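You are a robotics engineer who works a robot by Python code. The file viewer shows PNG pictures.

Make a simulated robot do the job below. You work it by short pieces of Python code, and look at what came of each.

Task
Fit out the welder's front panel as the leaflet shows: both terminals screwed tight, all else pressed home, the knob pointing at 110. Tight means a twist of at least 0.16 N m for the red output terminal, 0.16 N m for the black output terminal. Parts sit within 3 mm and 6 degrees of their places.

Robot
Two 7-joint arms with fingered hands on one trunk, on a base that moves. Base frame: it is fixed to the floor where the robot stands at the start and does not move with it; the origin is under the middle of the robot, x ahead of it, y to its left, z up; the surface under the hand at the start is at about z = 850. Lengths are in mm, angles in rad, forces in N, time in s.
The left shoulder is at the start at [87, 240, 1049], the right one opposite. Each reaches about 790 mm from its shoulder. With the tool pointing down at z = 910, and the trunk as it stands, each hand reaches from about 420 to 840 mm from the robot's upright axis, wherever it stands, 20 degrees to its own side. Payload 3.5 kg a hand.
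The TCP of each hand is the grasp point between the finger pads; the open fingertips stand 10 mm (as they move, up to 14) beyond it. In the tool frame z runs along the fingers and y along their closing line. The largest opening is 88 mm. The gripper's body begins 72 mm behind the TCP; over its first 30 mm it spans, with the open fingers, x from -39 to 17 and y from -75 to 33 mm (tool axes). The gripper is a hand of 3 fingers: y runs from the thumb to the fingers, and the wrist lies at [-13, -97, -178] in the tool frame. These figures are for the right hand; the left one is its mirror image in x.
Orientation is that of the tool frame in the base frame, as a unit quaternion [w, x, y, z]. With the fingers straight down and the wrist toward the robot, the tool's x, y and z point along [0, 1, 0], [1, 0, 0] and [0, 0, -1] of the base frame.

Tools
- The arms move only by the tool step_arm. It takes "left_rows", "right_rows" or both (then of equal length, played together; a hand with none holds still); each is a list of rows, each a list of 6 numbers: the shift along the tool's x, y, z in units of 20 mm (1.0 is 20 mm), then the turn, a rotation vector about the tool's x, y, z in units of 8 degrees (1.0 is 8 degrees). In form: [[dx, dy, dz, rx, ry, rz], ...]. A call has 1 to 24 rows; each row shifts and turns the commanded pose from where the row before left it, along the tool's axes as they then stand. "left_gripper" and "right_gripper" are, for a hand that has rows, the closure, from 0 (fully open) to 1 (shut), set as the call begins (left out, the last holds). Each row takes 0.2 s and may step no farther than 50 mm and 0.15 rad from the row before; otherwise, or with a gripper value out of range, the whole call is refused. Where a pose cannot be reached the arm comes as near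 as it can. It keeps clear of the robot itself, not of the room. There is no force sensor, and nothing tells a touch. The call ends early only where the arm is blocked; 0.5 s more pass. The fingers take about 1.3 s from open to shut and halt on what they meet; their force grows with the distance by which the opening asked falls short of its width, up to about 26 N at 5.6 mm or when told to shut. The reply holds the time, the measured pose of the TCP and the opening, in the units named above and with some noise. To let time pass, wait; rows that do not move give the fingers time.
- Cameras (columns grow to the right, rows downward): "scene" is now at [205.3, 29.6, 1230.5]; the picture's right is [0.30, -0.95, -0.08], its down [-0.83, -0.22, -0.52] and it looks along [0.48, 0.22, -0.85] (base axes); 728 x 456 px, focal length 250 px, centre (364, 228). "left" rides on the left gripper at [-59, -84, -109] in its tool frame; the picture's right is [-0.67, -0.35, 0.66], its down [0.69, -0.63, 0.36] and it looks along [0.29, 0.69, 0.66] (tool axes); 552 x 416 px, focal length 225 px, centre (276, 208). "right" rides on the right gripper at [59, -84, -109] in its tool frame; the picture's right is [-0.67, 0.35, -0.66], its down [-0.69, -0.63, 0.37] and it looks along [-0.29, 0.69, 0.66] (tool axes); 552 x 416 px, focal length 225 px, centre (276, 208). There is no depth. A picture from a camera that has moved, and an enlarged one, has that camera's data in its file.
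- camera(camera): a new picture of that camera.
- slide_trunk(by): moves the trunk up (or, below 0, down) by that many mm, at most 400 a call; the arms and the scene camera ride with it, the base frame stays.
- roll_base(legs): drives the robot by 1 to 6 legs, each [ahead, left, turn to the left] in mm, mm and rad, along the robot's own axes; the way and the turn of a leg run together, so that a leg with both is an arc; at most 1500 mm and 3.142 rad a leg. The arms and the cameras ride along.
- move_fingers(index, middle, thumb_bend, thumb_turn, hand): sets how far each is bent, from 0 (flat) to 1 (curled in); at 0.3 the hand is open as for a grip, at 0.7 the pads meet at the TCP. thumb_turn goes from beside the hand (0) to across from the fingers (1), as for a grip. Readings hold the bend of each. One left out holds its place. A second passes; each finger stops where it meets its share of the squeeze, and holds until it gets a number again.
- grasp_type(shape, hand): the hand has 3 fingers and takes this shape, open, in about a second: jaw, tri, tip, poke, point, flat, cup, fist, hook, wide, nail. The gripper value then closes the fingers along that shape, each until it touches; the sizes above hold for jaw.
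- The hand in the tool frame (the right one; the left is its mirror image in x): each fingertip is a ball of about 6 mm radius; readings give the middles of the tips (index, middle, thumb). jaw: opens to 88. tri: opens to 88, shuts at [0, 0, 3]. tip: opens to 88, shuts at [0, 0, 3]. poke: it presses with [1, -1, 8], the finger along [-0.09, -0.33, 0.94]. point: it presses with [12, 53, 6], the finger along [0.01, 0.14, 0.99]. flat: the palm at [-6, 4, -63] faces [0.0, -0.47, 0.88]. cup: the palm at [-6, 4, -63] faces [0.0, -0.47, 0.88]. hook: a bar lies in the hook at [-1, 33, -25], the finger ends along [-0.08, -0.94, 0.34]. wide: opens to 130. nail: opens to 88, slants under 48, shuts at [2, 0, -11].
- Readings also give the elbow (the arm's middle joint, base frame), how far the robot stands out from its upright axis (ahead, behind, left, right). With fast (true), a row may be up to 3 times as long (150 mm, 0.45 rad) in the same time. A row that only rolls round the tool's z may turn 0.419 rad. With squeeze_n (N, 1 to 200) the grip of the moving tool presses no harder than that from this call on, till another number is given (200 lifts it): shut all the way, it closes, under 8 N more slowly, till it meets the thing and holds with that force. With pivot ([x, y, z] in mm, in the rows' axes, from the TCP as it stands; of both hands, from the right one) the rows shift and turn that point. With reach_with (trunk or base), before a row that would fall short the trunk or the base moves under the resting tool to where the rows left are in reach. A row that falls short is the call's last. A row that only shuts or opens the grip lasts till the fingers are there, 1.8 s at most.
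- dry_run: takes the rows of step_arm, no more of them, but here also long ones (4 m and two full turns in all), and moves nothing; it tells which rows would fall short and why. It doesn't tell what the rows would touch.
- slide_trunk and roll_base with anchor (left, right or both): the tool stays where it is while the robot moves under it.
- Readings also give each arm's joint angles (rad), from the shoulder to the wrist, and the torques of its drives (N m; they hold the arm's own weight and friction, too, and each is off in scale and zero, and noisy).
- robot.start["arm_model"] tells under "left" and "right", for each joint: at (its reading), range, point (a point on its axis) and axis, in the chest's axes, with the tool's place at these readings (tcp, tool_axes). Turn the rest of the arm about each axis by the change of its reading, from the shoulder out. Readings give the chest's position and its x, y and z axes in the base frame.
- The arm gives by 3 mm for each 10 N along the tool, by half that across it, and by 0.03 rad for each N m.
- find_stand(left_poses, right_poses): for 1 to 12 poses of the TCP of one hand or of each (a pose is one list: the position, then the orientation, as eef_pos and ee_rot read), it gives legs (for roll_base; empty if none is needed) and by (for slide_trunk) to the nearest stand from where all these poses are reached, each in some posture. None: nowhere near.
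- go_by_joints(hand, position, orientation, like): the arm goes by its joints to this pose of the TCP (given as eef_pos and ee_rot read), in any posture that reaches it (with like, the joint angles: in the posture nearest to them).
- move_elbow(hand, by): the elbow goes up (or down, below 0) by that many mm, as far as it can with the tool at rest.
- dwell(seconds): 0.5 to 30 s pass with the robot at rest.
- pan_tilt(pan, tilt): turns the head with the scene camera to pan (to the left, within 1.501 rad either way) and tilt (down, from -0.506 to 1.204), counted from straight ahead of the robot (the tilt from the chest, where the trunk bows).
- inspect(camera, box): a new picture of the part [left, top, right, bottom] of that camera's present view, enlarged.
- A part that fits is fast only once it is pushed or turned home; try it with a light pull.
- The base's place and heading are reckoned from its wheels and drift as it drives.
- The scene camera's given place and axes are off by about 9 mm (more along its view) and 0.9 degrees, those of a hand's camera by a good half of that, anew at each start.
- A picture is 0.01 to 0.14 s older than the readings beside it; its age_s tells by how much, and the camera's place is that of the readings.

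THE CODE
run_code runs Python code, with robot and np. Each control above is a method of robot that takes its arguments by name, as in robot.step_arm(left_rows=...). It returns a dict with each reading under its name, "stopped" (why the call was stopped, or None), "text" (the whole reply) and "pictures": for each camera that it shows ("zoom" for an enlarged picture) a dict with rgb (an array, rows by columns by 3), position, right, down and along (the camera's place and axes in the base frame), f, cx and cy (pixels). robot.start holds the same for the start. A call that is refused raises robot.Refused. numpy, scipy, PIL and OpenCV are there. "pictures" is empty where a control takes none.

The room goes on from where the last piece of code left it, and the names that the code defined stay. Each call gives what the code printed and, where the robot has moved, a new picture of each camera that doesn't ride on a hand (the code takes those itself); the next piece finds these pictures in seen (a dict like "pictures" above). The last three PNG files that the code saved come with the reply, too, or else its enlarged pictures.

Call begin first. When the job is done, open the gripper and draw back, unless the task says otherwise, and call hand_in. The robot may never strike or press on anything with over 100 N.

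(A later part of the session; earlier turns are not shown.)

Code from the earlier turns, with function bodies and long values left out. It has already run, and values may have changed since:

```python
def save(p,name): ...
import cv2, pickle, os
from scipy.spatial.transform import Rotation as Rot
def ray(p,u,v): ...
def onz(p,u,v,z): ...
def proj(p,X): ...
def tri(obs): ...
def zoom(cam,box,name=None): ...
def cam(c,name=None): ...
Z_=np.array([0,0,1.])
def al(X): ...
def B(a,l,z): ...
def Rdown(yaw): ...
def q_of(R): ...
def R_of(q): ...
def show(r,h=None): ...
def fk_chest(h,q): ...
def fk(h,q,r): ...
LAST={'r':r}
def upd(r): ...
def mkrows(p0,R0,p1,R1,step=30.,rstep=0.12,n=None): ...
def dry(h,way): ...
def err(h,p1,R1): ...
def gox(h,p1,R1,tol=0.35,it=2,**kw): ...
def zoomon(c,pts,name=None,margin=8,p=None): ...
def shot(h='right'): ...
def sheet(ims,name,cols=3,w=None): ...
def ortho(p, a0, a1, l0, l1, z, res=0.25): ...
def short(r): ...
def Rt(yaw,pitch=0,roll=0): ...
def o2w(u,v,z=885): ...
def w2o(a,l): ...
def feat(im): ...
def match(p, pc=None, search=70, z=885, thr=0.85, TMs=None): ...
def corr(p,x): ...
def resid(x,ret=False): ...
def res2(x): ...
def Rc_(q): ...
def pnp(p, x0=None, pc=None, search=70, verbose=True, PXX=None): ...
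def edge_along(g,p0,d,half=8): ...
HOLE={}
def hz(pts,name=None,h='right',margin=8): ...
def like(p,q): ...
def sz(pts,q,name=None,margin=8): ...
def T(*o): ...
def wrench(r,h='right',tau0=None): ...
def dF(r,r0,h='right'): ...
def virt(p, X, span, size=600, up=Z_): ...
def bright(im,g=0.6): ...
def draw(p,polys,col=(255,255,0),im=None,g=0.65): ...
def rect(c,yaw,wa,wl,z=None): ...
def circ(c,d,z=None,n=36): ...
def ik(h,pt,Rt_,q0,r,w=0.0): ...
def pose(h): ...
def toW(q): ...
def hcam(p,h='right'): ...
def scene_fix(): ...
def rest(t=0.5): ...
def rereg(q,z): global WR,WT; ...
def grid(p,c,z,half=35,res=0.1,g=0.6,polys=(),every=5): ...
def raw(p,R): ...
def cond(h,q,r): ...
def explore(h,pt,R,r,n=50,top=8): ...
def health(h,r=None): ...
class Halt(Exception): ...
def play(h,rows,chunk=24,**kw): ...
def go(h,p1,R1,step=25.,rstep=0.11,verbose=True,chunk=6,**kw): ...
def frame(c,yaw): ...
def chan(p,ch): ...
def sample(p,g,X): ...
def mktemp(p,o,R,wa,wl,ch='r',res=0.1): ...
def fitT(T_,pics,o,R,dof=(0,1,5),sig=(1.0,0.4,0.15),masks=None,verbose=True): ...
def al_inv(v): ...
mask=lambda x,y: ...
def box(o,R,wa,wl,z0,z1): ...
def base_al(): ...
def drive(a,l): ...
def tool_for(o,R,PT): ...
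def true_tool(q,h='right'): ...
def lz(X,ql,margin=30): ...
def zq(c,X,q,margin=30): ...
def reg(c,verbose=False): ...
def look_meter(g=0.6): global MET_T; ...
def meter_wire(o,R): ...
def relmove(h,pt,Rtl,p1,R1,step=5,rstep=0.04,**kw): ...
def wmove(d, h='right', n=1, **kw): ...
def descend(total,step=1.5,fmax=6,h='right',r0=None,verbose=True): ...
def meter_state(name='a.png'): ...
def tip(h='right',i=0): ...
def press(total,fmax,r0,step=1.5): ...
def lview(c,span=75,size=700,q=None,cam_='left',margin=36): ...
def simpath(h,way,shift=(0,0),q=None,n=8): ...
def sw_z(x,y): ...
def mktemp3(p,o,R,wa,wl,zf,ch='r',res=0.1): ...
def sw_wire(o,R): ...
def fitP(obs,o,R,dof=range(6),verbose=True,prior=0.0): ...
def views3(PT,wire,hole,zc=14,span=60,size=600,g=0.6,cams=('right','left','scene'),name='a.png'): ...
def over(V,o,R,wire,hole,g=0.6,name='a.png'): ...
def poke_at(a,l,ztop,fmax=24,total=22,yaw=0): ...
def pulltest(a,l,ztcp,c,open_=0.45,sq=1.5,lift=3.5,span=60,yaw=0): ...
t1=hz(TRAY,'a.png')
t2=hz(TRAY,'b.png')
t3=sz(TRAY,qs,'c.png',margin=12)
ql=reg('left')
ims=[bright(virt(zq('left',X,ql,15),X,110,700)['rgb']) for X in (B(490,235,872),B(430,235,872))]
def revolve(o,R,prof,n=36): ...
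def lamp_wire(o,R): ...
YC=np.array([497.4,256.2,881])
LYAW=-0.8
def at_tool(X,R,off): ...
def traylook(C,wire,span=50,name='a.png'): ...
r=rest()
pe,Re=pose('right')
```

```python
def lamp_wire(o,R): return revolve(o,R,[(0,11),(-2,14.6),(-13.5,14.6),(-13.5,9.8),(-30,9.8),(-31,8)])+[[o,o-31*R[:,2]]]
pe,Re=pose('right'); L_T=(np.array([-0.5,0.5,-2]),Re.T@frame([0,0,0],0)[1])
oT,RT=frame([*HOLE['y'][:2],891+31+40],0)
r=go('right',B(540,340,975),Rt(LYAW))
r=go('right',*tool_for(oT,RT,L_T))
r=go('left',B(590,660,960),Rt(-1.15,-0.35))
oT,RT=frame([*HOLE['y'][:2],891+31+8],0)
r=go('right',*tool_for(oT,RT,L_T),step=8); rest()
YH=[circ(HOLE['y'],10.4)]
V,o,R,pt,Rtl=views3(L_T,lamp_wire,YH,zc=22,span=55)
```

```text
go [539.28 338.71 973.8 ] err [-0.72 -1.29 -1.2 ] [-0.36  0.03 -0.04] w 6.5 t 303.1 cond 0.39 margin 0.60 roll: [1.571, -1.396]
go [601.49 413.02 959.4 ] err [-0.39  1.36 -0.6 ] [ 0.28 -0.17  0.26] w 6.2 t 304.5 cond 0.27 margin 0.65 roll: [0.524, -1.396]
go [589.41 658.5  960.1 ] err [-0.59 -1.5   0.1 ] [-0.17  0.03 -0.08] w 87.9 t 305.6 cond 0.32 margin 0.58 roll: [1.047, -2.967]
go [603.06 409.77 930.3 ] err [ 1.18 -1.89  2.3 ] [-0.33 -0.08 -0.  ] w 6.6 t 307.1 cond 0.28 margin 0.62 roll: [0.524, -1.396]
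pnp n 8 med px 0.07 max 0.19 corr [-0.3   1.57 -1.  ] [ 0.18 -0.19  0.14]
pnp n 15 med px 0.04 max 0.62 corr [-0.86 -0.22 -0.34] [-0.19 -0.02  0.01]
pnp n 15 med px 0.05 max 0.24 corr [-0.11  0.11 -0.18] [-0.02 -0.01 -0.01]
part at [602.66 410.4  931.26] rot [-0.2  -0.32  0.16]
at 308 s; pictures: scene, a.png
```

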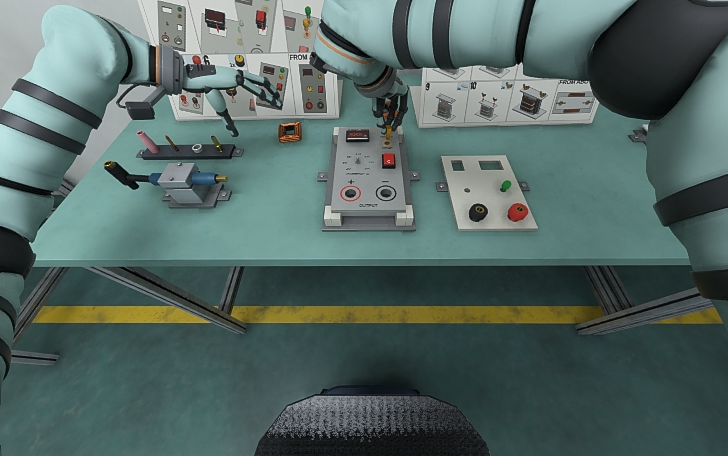

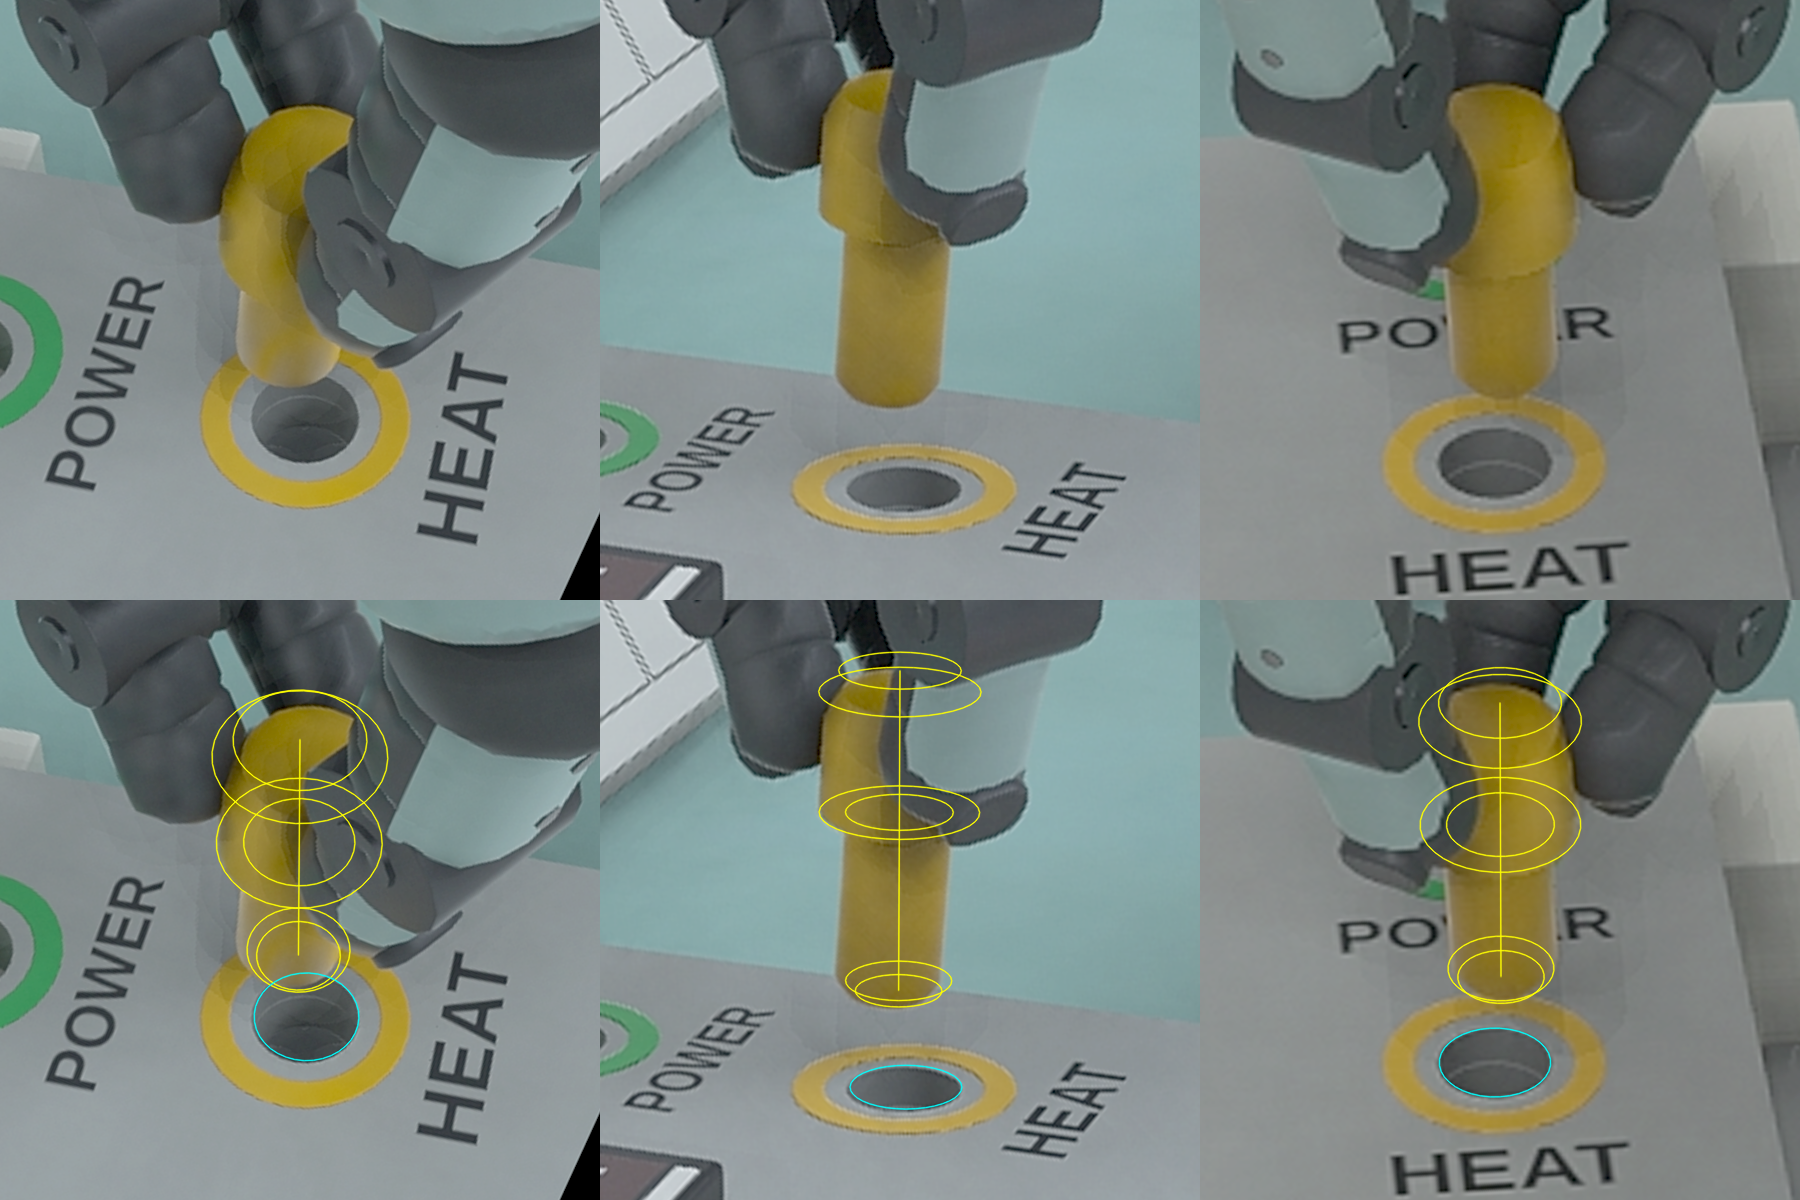

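```python
def axisfit(lines,ztop):
    N=[];D=[]
    for w,p1,p2 in lines:
        c,d1=ray(w,*p1);_,d2=ray(w,*p2);n=np.cross(d1,d2);n/=np.linalg.norm(n);N.append(n);D.append(n@c)
    N=np.array(N);D=np.array(D)
    def at(z): return np.r_[np.linalg.lstsq(N[:,:2],D-N[:,2]*z,rcond=None)[0],z]
    o=at(ztop); ax=o-at(ztop-30); ax/=np.linalg.norm(ax)
    k=np.cross(Z_,ax); R=Rot.from_rotvec(k/np.linalg.norm(k)*np.arccos(ax[2])).as_matrix()@frame([0,0,0],0)[1]
    print('top',al(o),'30 below',al(at(ztop-30)),'lean deg',np.degrees(al(ax)[:2]))
    return o,R
o,R=axisfit([(V['left'],(296,260),(289,370)),(V['scene'],(302,285),(304,355))],930.3)
L_T=(Rtl.T@(o-pt),Rtl.T@R)
def lamp_wire(o,R): return revolve(o,R,[(0,11),(-2,14.4),(-13,14.4),(-13,9.8),(-28.5,9.8),(-30,7.5)])+[[o,o-30*R[:,2]]]
oT,RT=frame([*HOLE['y'][:2],891+30+1.5],0)
r=relmove('right',pt,Rtl,*tool_for(oT,RT,L_T)); r=rest(); print(r['right_width'],r['right_fingertips'])
V,o,R,pt,Rtl=views3(L_T,lamp_wire,YH,zc=22,span=55,cams=('left','scene'))
```

```text
top [601.84 410.73 930.3 ] 30 below [604.04 409.87 900.3 ] lean deg [-4.19  1.64]
5.5 [[5.9, 8.8, 3.8], [-5.8, 7.8, 4.9], [1.0, -11.7, 2.7]]
pnp n 6 med px 0.04 max 0.10 corr [ 0.08  1.58 -0.69] [0.25 0.16 0.08]
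pnp n 14 med px 0.05 max 0.50 corr [-0.77 -0.14 -0.33] [-0.17 -0.03  0.01]
pnp n 14 med px 0.04 max 0.29 corr [ 0.17 -0.04 -0.19] [-0.04 -0.05  0.01]
part at [602.21 411.53 922.85] rot [-0.28  0.19  0.  ]
at 309 s; pictures: scene, a.png
```

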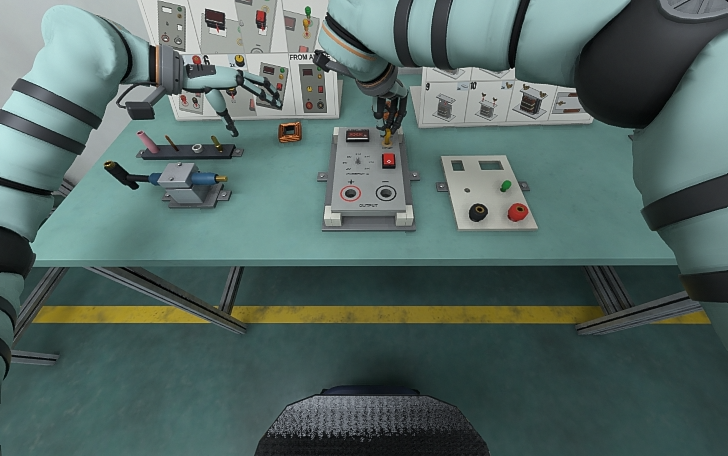

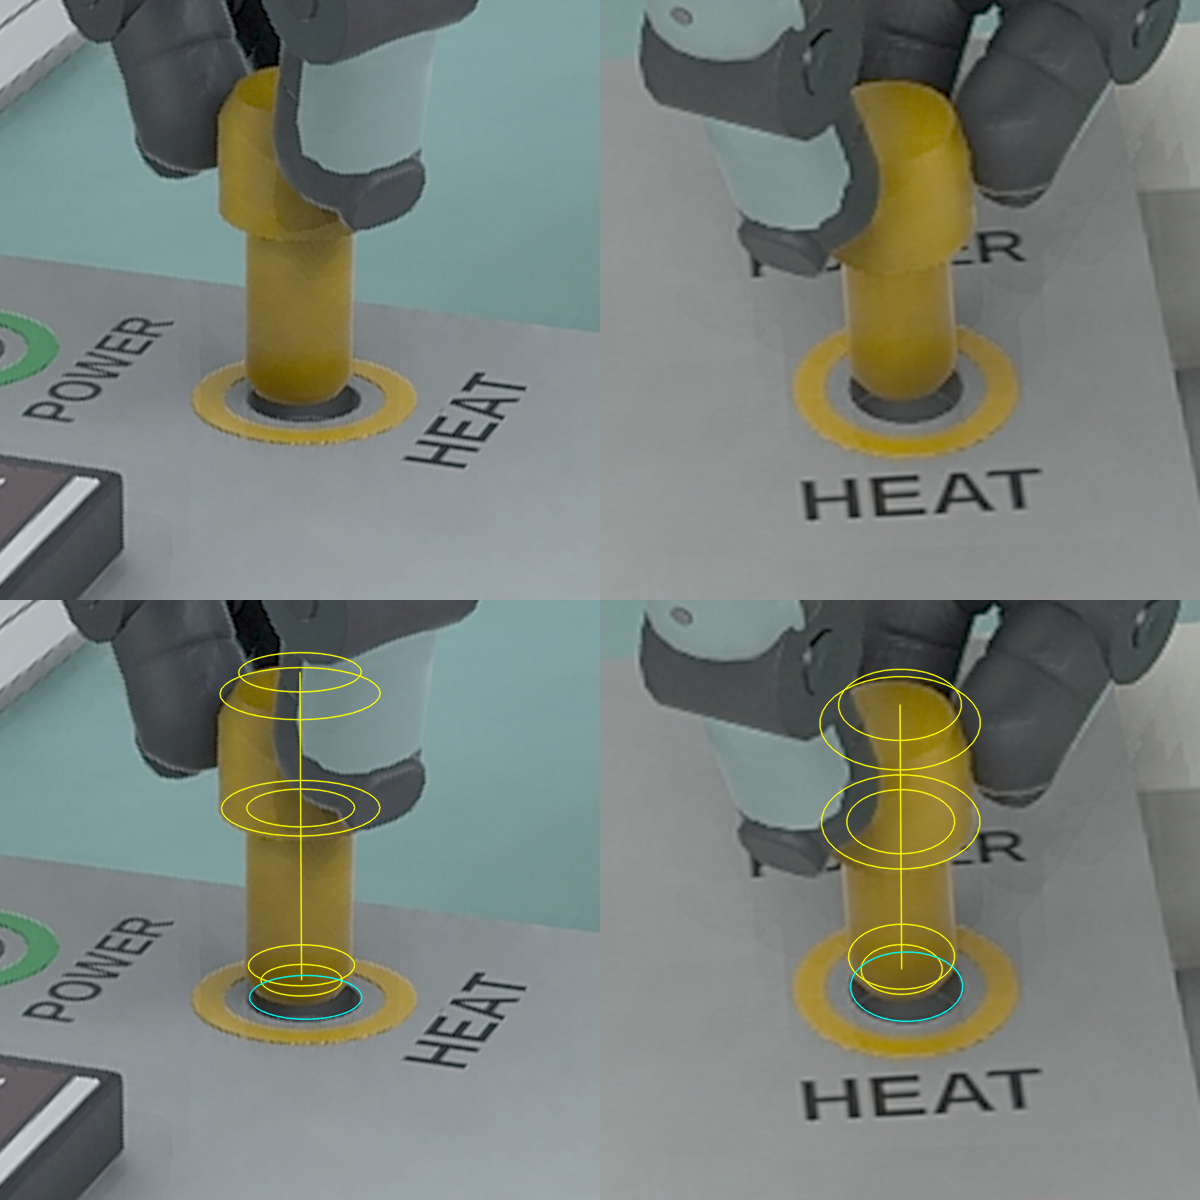

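```python
r=wmove([-0.35,-0.4,-0.5])
r,r0=descend(19.5,r0=r,fmax=4)
rest(); c=B(*HOLE['y'])+8*Z_
sheet([bright(lview(c,55,600,margin=28)['rgb']),bright(lview(c,55,600,cam_='scene',margin=20)['rgb'])],'a.png')
```

```text
d 1.5 moved 2.8 [603.44 412.57 919.  ] F [-0.1  -0.52  0.34] w 5.6
d 3.0 moved 3.5 [601.23 411.02 918.3 ] F [0.9 0.5 0.1] w 5.6
d 4.5 moved 4.0 [600.97 411.2  917.8 ] F [0.94 0.12 0.68] w 5.6
d 6.0 moved 6.3 [602.22 410.11 915.5 ] F [ 0.5  -0.37  0.04] w 5.6
d 7.5 moved 8.0 [603.57 410.46 913.8 ] F [ 0.09 -0.29 -0.03] w 5.6
d 9.0 moved 9.5 [603.57 410.46 912.3 ] F [0.53 0.24 0.43] w 5.6
d 10.5 moved 11.6 [602.26 411.35 910.2 ] F [ 2.44  0.3  -0.6 ] w 5.8
d 12.0 moved 11.0 [601.53 411.35 910.8 ] F [ 2.17 -0.2   0.67] w 7.1
d 13.5 moved 13.6 [601.84 410.95 908.2 ] F [3.02 0.73 1.18] w 7.1
d 15.0 moved 16.1 [600.89 411.63 905.7 ] F [ 0.61 -0.34  0.26] w 5.8
d 16.5 moved 16.3 [600.86 411.54 905.5 ] F [ 1.39 -0.61  1.37] w 6.0
d 18.0 moved 18.0 [602.77 411.31 903.8 ] F [ 1.71  0.56 -0.58] w 5.4
d 19.5 moved 19.0 [602.   410.07 902.8 ] F [3.09 1.28 1.68] w 6.5
at 317 s; pictures: scene, a.png
```

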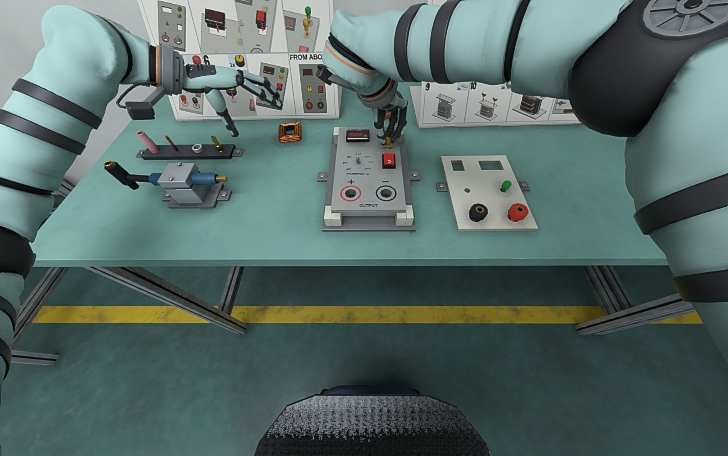

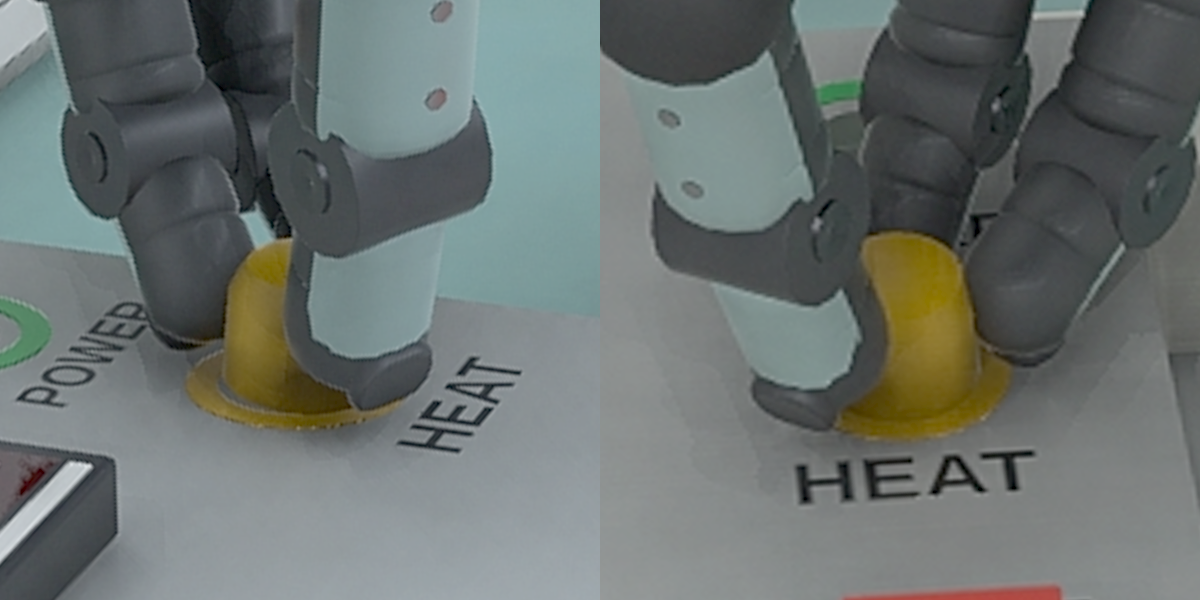

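```python
r=play('right',[[0]*6],grip=0.66); print(r['right_width'])
r=wmove([0,0,55],n=4)
r=go('right',B(530,300,975),Rt(LYAW),grip=0.55)
r=go('right',B(498,187,935),Rt(LYAW))
GC=np.array([498.6,186.1,881])
r=gox('right',at_tool(B(GC[0],GC[1],897),Rt(LYAW),[0,0,0]),Rt(LYAW),step=10); rest()
V=traylook(GC,lamp_wire,60)
```

```text
28.9
go [527.94 298.48 973.2 ] err [-2.06 -1.52 -1.8 ] [-0.17 -0.28 -0.14] w 38.0 t 322.0 cond 0.42 margin 0.58 roll: [4.712, -1.396]
go [497.37 187.4  934.6 ] err [-0.63  0.4  -0.4 ] [-0.03  0.11 -0.04] w 38.0 t 323.8 cond 0.45 margin 0.47 roll: [4.887, -1.222]
go [498.97 185.7  897.8 ] err [ 0.37 -0.4   0.8 ] [-0.03  0.11 -0.04] w 38.0 t 325.9
at 326 s; pictures: scene, a.png
```

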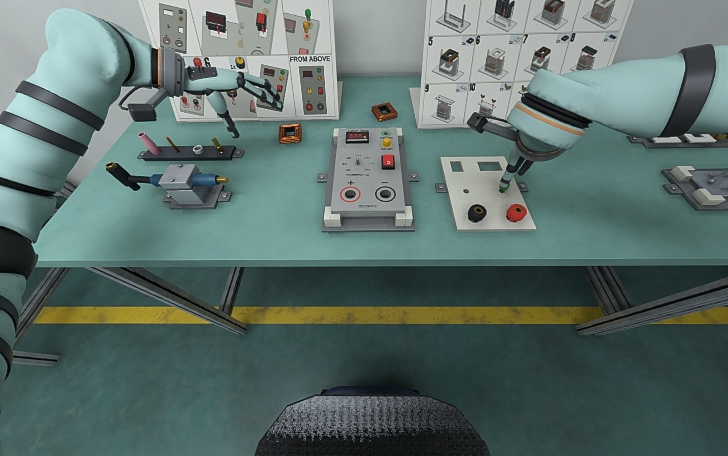

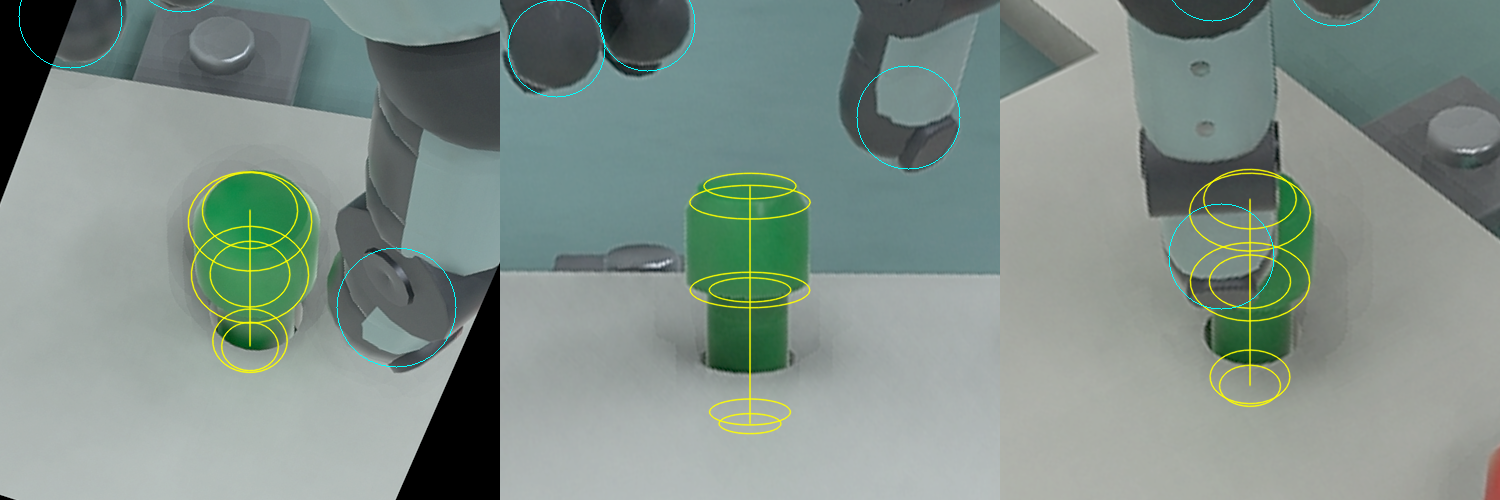

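```python
r=wmove([-0.7,0.2,878.5-pose('right')[0][2]],n=4)
r=play('right',[[0]*6],grip=1.0,squeeze_n=10); r=rest(); print(r['right_width'],r['right_fingertips'],al(pose('right')[0]))
r=wmove([0,0,16],n=4); r=wmove([0,0,55],n=3); r=rest(); print(r['right_width'],r['right_fingertips'],al(pose('right')[0]))
L_T=(np.array([0,0,-2.]),Rt(-0.55).T@frame([0,0,0],0)[1])
r=go('right',B(550,340,985),Rt(-0.55))
oT,RT=frame([*HOLE['g'][:2],891+31+40],0)
r=go('right',*tool_for(oT,RT,L_T))
oT,RT=frame([*HOLE['g'][:2],891+31+8],0)
r=go('right',*tool_for(oT,RT,L_T),step=8); rest()
GH=[circ(HOLE['g'],10.4)]
V,o,R,pt,Rtl=views3(L_T,lamp_wire,GH,zc=22,span=55)
```

```text
3.8 [[9.2, 5.7, 3.9], [-7.8, 7.5, 3.1], [-0.9, -11.8, 3.6]] [498.51 185.94 879.  ]
2.1 [[8.1, 7.1, 5.2], [-7.8, 7.5, 3.1], [1.1, -11.1, 1.8]] [497.08 186.03 948.9 ]
go [549.4  339.57 987.2 ] err [-0.6  -0.43  2.2 ] [ 0.3  -0.13  0.26] w 2.9 t 335.3 cond 0.40 margin 0.62 roll: [1.571, -1.047]
go [640.04 410.37 961.8 ] err [ 2.27 -0.72  1.8 ] [0.11 0.04 0.26] w 3.0 t 336.8 cond 0.25 margin 0.68 roll: [0.524, -1.047]
go [634.95 412.23 926.2 ] err [-2.82  1.14 -1.8 ] [-0.04  0.11 -0.31] w 2.8 t 338.7 cond 0.26 margin 0.65 roll: [0.524, -1.047]
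pnp: few marks ['HEAT', '110', '140']
Traceback (most recent call last):
  File "code70", line 12, in <module>
    V,o,R,pt,Rtl=views3(L_T,lamp_wire,GH,zc=22,span=55)
                 ~~~~~~^^^^^^^^^^^^^^^^^^^^^^^^^^^^^^^^
  File "code57", line 25, in views3
    qr=reg('right',True); pt,Rtl=true_tool(qr); o=pt+Rtl@PT[0]; R=Rtl@PT[1]; V={}
  File "code44", line 12, in reg
    if q is None: raise Halt('no pnp '+c)
                  ^^^^^^^^^^^^^^^^^^^^^^^
Halt: no pnp right
at 339 s; pictures: scene, 751_zoom.png
```

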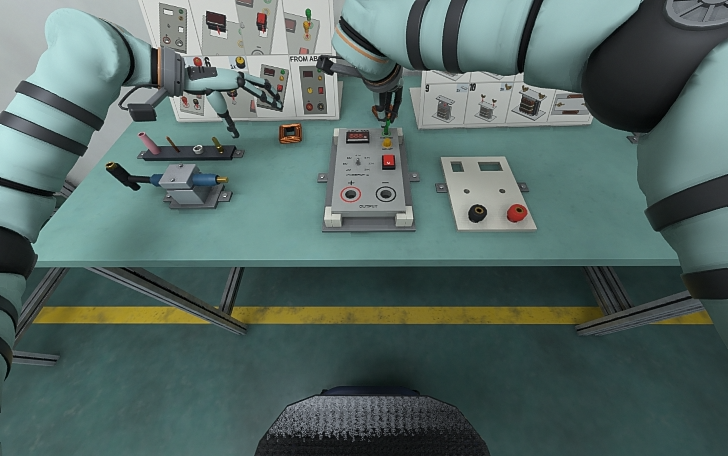

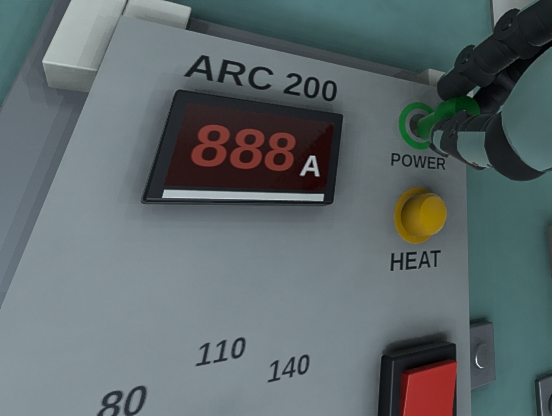

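```python
def views3(PT,wire,hole,zc=14,span=60,size=600,g=0.6,cams=('right','left','scene'),name='a.png'):
    try: qr=reg('right')
    except Halt: qr=hcam(cam('right'))
    pt,Rtl=true_tool(qr); o=pt+Rtl@PT[0]; R=Rtl@PT[1]; V={}
    for c in cams:
        try: q=qr if c=='right' else reg(c,True)
        except Halt: continue
        V[c]=virt(zq(c,o-zc*Z_,q,dict(right=48,left=28,scene=20)[c]),o-zc*Z_,span,size)
    over(V,o,R,wire,hole,g,name)
    print('part at',al(o),'rot',np.degrees(al(Rot.from_matrix(R@frame([0,0,0],0)[1].T).as_rotvec())))
    return V,o,R,pt,Rtl
print(LAST['r']['right_fingertips'])
V,o,R,pt,Rtl=views3(L_T,lamp_wire,GH,zc=22,span=55)
```

```text
[[9.1, 5.3, 4.3], [-7.0, 7.7, 3.6], [1.8, -11.0, 3.5]]
pnp: few marks ['HEAT', '110', '140']
pnp n 14 med px 0.04 max 0.56 corr [-0.27 -0.61 -0.13] [-0.24 -0.06  0.08]
pnp n 14 med px 0.03 max 0.26 corr [ 0.38 -0.09 -0.29] [-0.04 -0.08 -0.01]
part at [635.79 412.01 927.89] rot [-0.06  0.04 -0.28]
at 339 s; pictures: a.png
```

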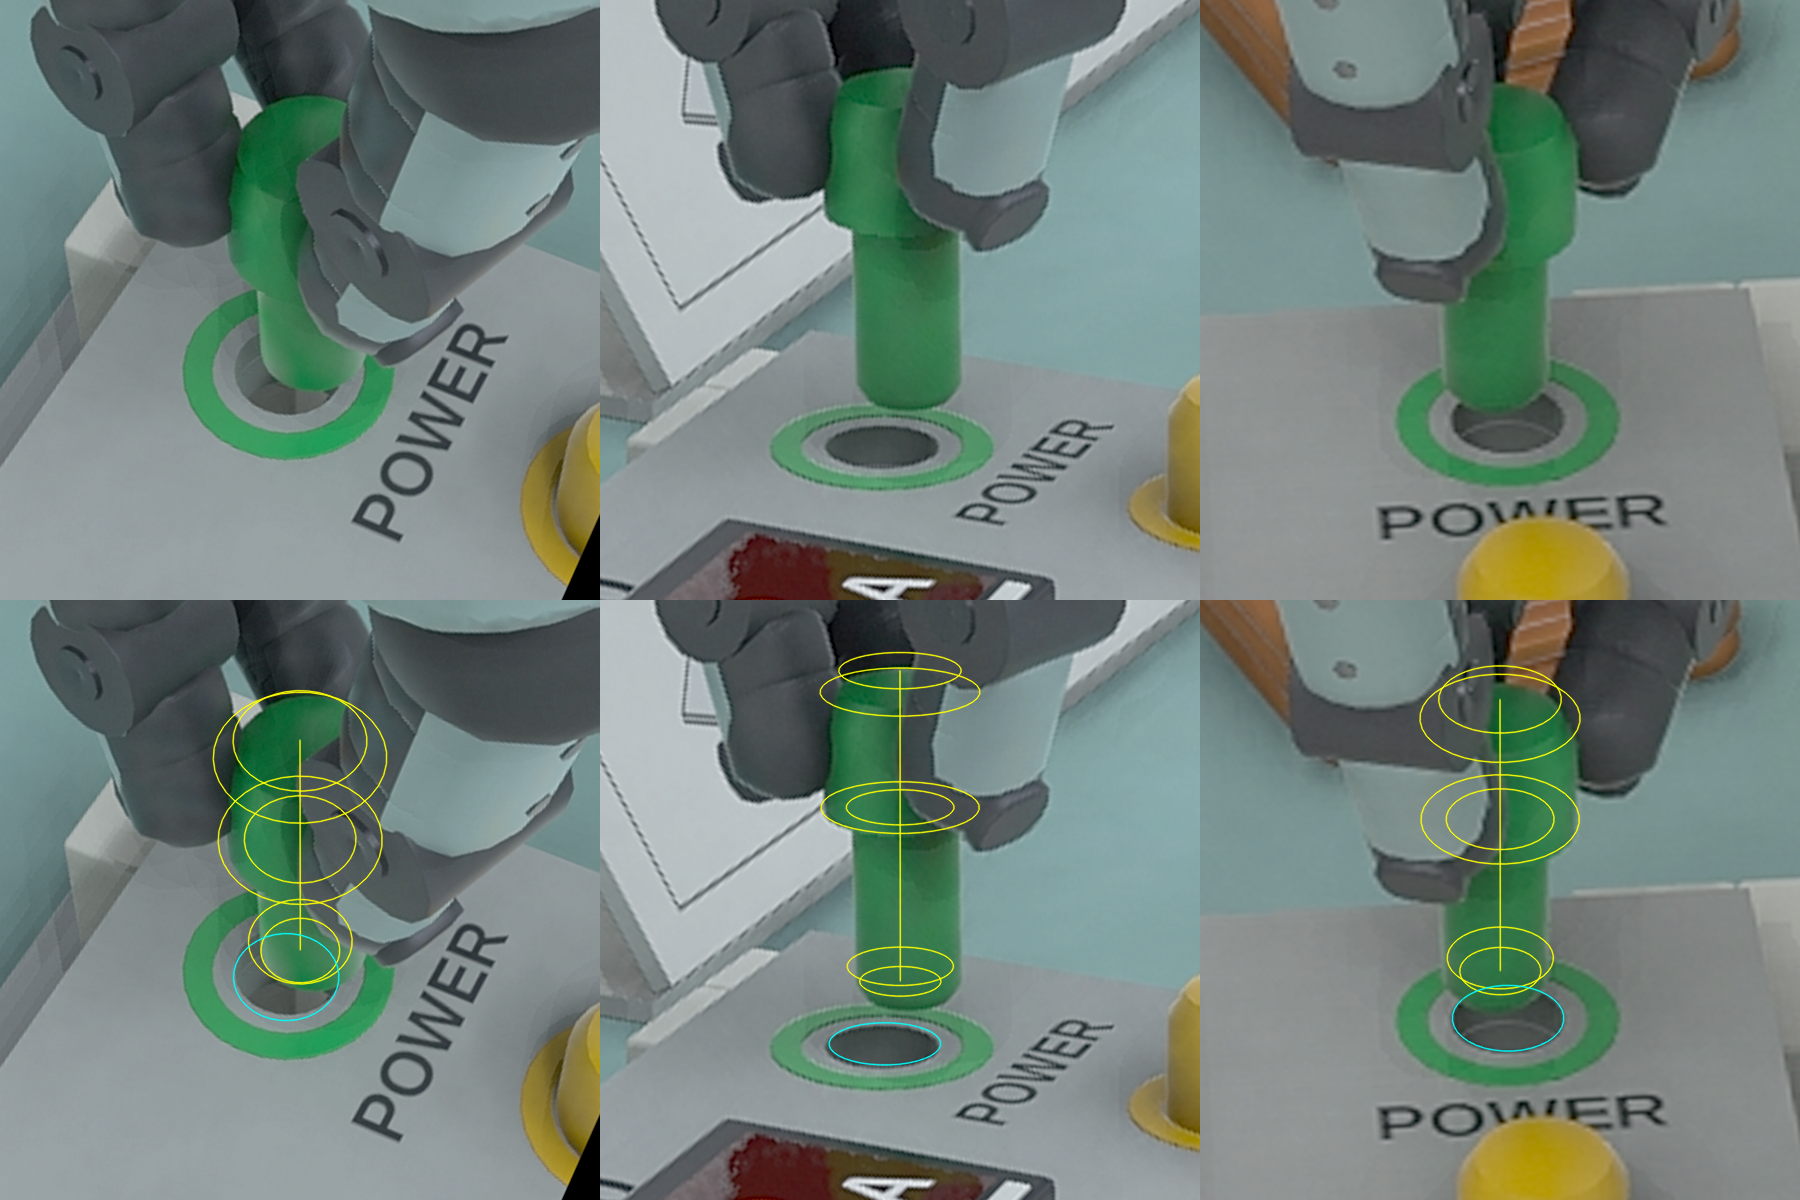

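```python
o,R=axisfit([(V['left'],(306,260),(308.5,375)),(V['scene'],(297,310),(295.5,365))],926.6)
L_T=(Rtl.T@(o-pt),Rtl.T@R)
oT,RT=frame([*HOLE['g'][:2]+[0.2,0],891+30+1.8],0)
r=relmove('right',pt,Rtl,*tool_for(oT,RT,L_T)); r=rest(); print(r['right_width'],r['right_fingertips'])
V,o,R,pt,Rtl=views3(L_T,lamp_wire,GH,zc=22,span=55,cams=('left','scene'))
```

```text
top [635.67 411.8  926.6 ] 30 below [634.6  412.58 896.6 ] lean deg [ 2.04 -1.49]
3.1 [[9.1, 5.3, 4.3], [-7.0, 7.7, 3.6], [1.8, -11.0, 3.5]]
pnp: few marks ['POWER', 'HEAT', '110', '140']
pnp n 14 med px 0.04 max 0.59 corr [-0.26 -0.61 -0.11] [-0.24 -0.06  0.08]
pnp n 14 med px 0.02 max 0.26 corr [ 0.35 -0.1  -0.29] [-0.05 -0.08 -0.01]
part at [637.73 410.94 923.23] rot [ 0.17 -0.01 -0.04]
at 340 s; pictures: scene, a.png
```

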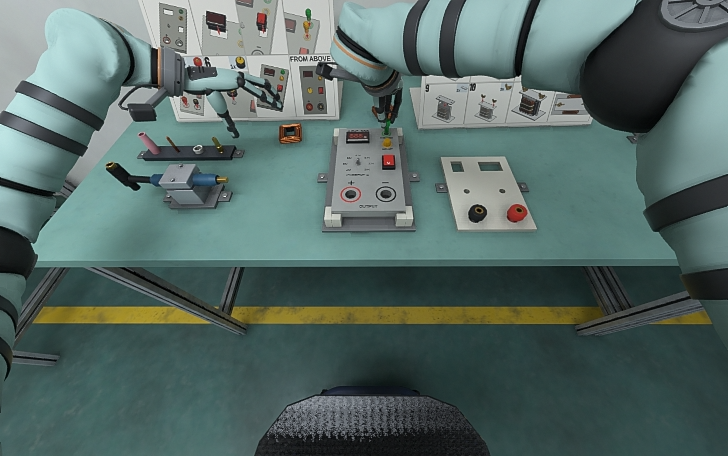

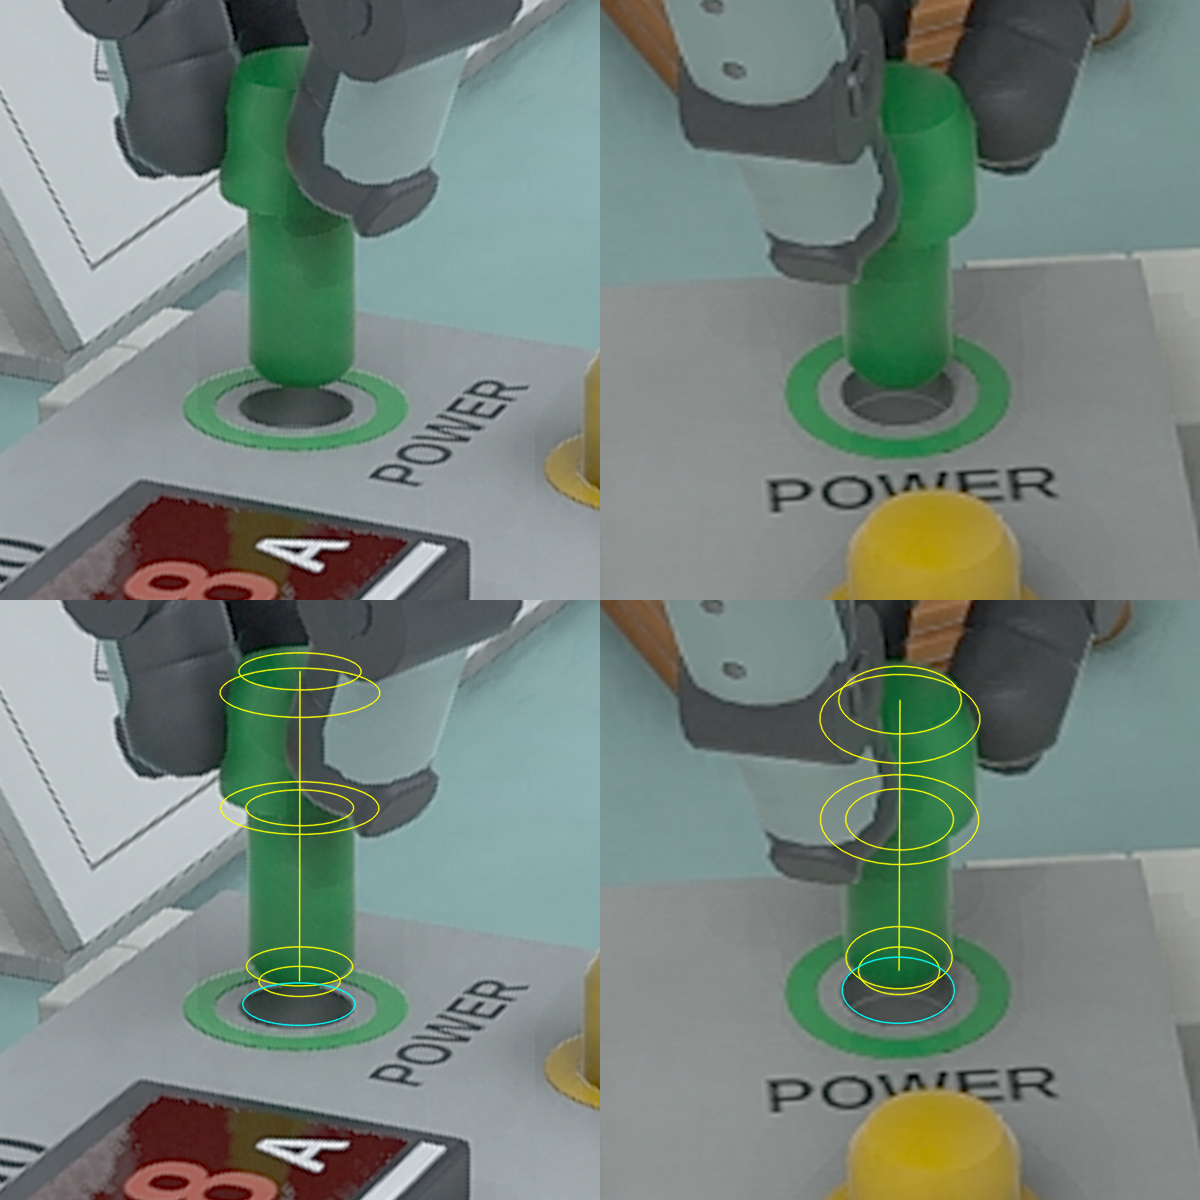

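```python
r=wmove([0.45,0.1,-0.8])
r,r0=descend(20.5,r0=r,fmax=4)
rest(); c=B(*HOLE['g'])+8*Z_
sheet([bright(lview(c,55,600,margin=28)['rgb']),bright(lview(c,55,600,cam_='scene',margin=20)['rgb'])],'a.png')
```

```text
d 1.5 moved 2.1 [639.84 411.16 919.4 ] F [ 0.4  -0.01 -0.42] w 3.1
d 3.0 moved 2.6 [638.11 410.92 918.9 ] F [ 0.06  0.65 -0.05] w 3.1
d 4.5 moved 5.3 [637.73 411.03 916.2 ] F [ 0.27  0.02 -0.36] w 3.1
d 6.0 moved 7.1 [638.25 411.4  914.4 ] F [ 0.33  0.01 -0.02] w 3.1
d 7.5 moved 8.3 [638.98 411.4  913.2 ] F [ 0.81  0.39 -0.83] w 3.1
d 9.0 moved 9.3 [640.34 410.7  912.2 ] F [ 0.49  1.14 -0.28] w 2.5
d 10.5 moved 11.0 [638.65 410.98 910.5 ] F [ 0.83  0.53 -0.22] w 2.5
d 12.0 moved 12.2 [638.94 410.89 909.3 ] F [ 0.69 -0.03  0.25] w 3.1
d 13.5 moved 14.0 [638.65 410.98 907.5 ] F [1.72 0.95 0.24] w 3.8
d 15.0 moved 15.5 [638.58 411.83 906.  ] F [2.26 0.55 0.16] w 3.8
d 16.5 moved 15.7 [637.96 410.75 905.8 ] F [ 2.2  -0.13  1.08] w 3.8
d 18.0 moved 20.0 [638.07 411.87 901.5 ] F [ 2.93 -0.19  0.42] w 3.6
d 19.5 moved 19.7 [637.99 410.85 901.8 ] F [3.48 1.6  0.06] w 3.6
d 20.5 moved 20.2 [638.05 411.04 901.3 ] F [3.52 1.05 0.42] w 2.5
at 349 s; pictures: scene, a.png
```

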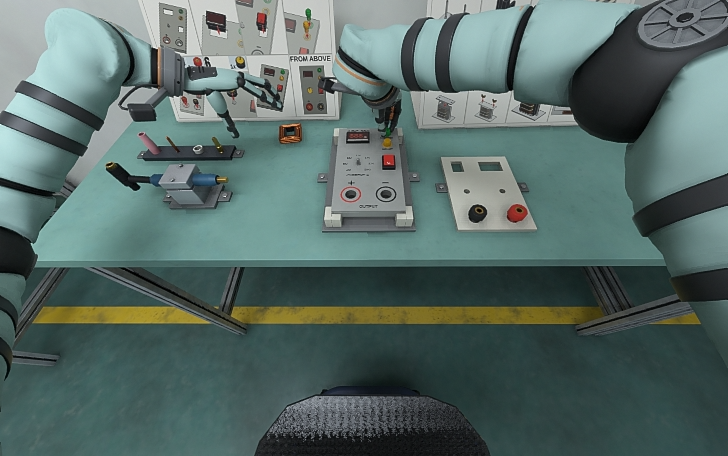

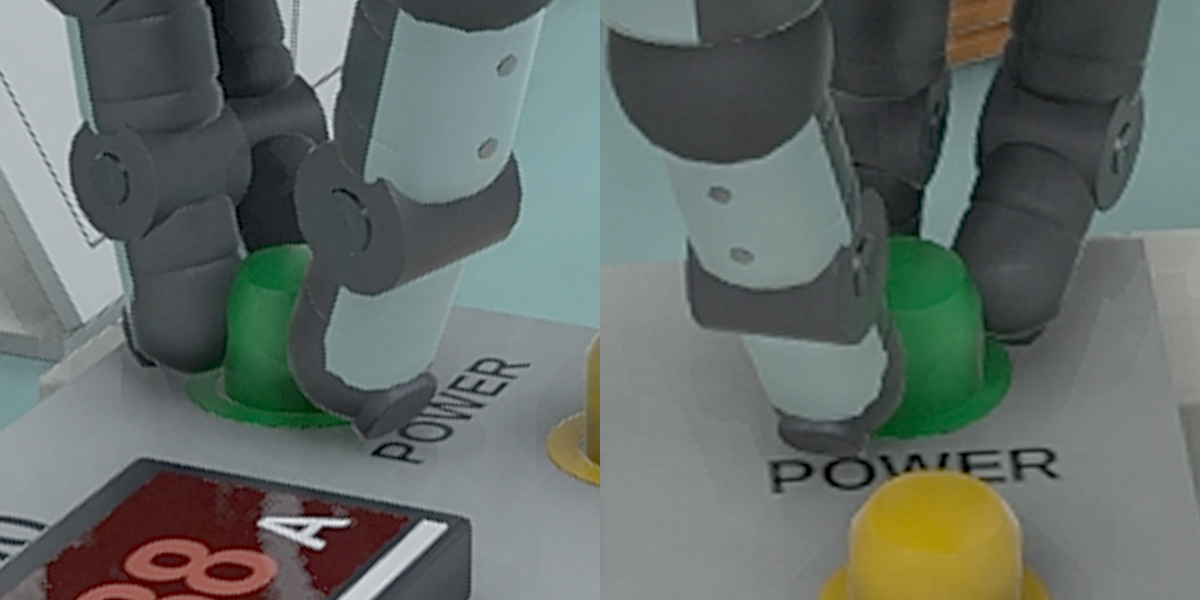

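```python
r=play('right',[[0]*6],grip=0.70); print(r['right_width'])
r=wmove([0,0,45],n=4)
r=upd(robot.grasp_type(shape='poke',hand='right')); rest(1.0)
def regR():
    try: return reg('right')
    except Halt: return hcam(cam('right'))
def press(total,fmax,r0,step=1.5):
    t0=al(tip()); d=0
    while d<total-1e-6:
        r=wmove([0,0,-step]); d+=step; F=dF(r,r0)
        print('d %.1f tip'%d,al(tip()),'F',F)
        if F[2]>fmax or np.linalg.norm((al(tip())-t0)[:2])>4: break
    return d
def poke_at(a,l,ztop,fmax=24,total=22,yaw=0):
    Rp=Rt(yaw); tp=np.array(LAST['r']['right_fingertips'][0])
    r=gox('right',B(a,l,ztop+6+12)-Rp@tp,Rp,step=10); rest()
    tp=np.array(LAST['r']['right_fingertips'][0])
    pt,Rtl=true_tool(regR()); t=al(pt+Rtl@tp); print('tip true',t,tp)
    r=wmove([a-t[0],l-t[1],ztop+6+4-t[2]],n=2); r=wmove([0,0,-1]); r0=r
    return press(total,fmax,r0)
c=B(620,411,900); ims=[bright(lview(c,70,600,margin=30)['rgb'])]
d=poke_at(HOLE['y'][0]+0.5,HOLE['y'][1],903,fmax=22); rest()
ims.append(bright(lview(c,70,600,margin=30)['rgb']))
r=wmove([0,0,12],n=3); r=wmove([0,0,20],n=2); rest()
d=poke_at(HOLE['g'][0]+0.5,HOLE['g'][1],903,fmax=22); rest()
ims.append(bright(lview(c,70,600,margin=30)['rgb']))
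r=wmove([0,0,12],n=3); r=wmove([0,0,35],n=2); rest()
ims.append(bright(lview(c,70,600,margin=30)['rgb'])); sheet(ims,'a.png',cols=2)
```

```text
29.9
go [603.51 409.54 924.9 ] err [1.25 0.39 1.3 ] [-0.04 -0.32 -0.04] w 0.1 t 357.7
tip true [602.37 412.41 921.24] [1.8 0.1 2.6]
d 1.5 tip [602.82 411.04 912.  ] F [-0.06  0.11 -0.1 ]
d 3.0 tip [603.41 409.11 909.  ] F [ 0.09  0.14 -0.17]
d 4.5 tip [603.64 409.15 908.7 ] F [-0.03 -0.19  3.28]
d 6.0 tip [603.62 409.06 908.6 ] F [3.69 0.68 3.97]
d 7.5 tip [603.28 408.57 908.3 ] F [1.57 0.97 8.19]
d 9.0 tip [603.88 409.64 908.31] F [2.92 1.04 9.13]
d 10.5 tip [603.4  409.38 908.2 ] F [ 1.25 -0.32 13.43]
d 12.0 tip [605.12 410.94 908.72] F [ 2.28 -0.3  17.09]
d 13.5 tip [605.03 410.98 908.73] F [ 4.01  0.25 19.25]
d 15.0 tip [604.72 410.96 908.63] F [ 4.12 -0.02 22.36]
go [642.15 410.5  923.2 ] err [1.88 0.91 0.1 ] [-0.04 -0.32  0.38] w 0.1 t 370.0
tip true [641.04 413.64 921.33] [1.9 0.1 1.6]
d 1.5 tip [638.61 409.48 910.3 ] F [ 0.01  0.37 -0.1 ]
d 3.0 tip [636.69 409.3  909.5 ] F [2.83 1.47 0.26]
d 4.5 tip [635.98 409.11 909.89] F [1.46 0.19 4.85]
d 6.0 tip [636.2  409.16 909.69] F [1.79 0.69 7.94]
d 7.5 tip [635.69 409.2  909.5 ] F [2.35 0.55 9.84]
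d 9.0 tip [635.89 409.15 909.3 ] F [ 1.44 -0.08 12.91]
d 10.5 tip [636.92 410.18 910.01] F [ 1.87  0.38 15.29]
d 12.0 tip [635.7  409.55 909.48] F [ 2.77  0.98 17.16]
d 13.5 tip [635.7  409.55 909.08] F [ 2.09  0.79 21.21]
d 15.0 tip [635.71 409.56 908.99] F [ 2.17  0.05 21.53]
d 16.5 tip [635.42 409.64 909.38] F [ 2.2   2.7  25.28]
at 380 s; pictures: scene, a.png
```

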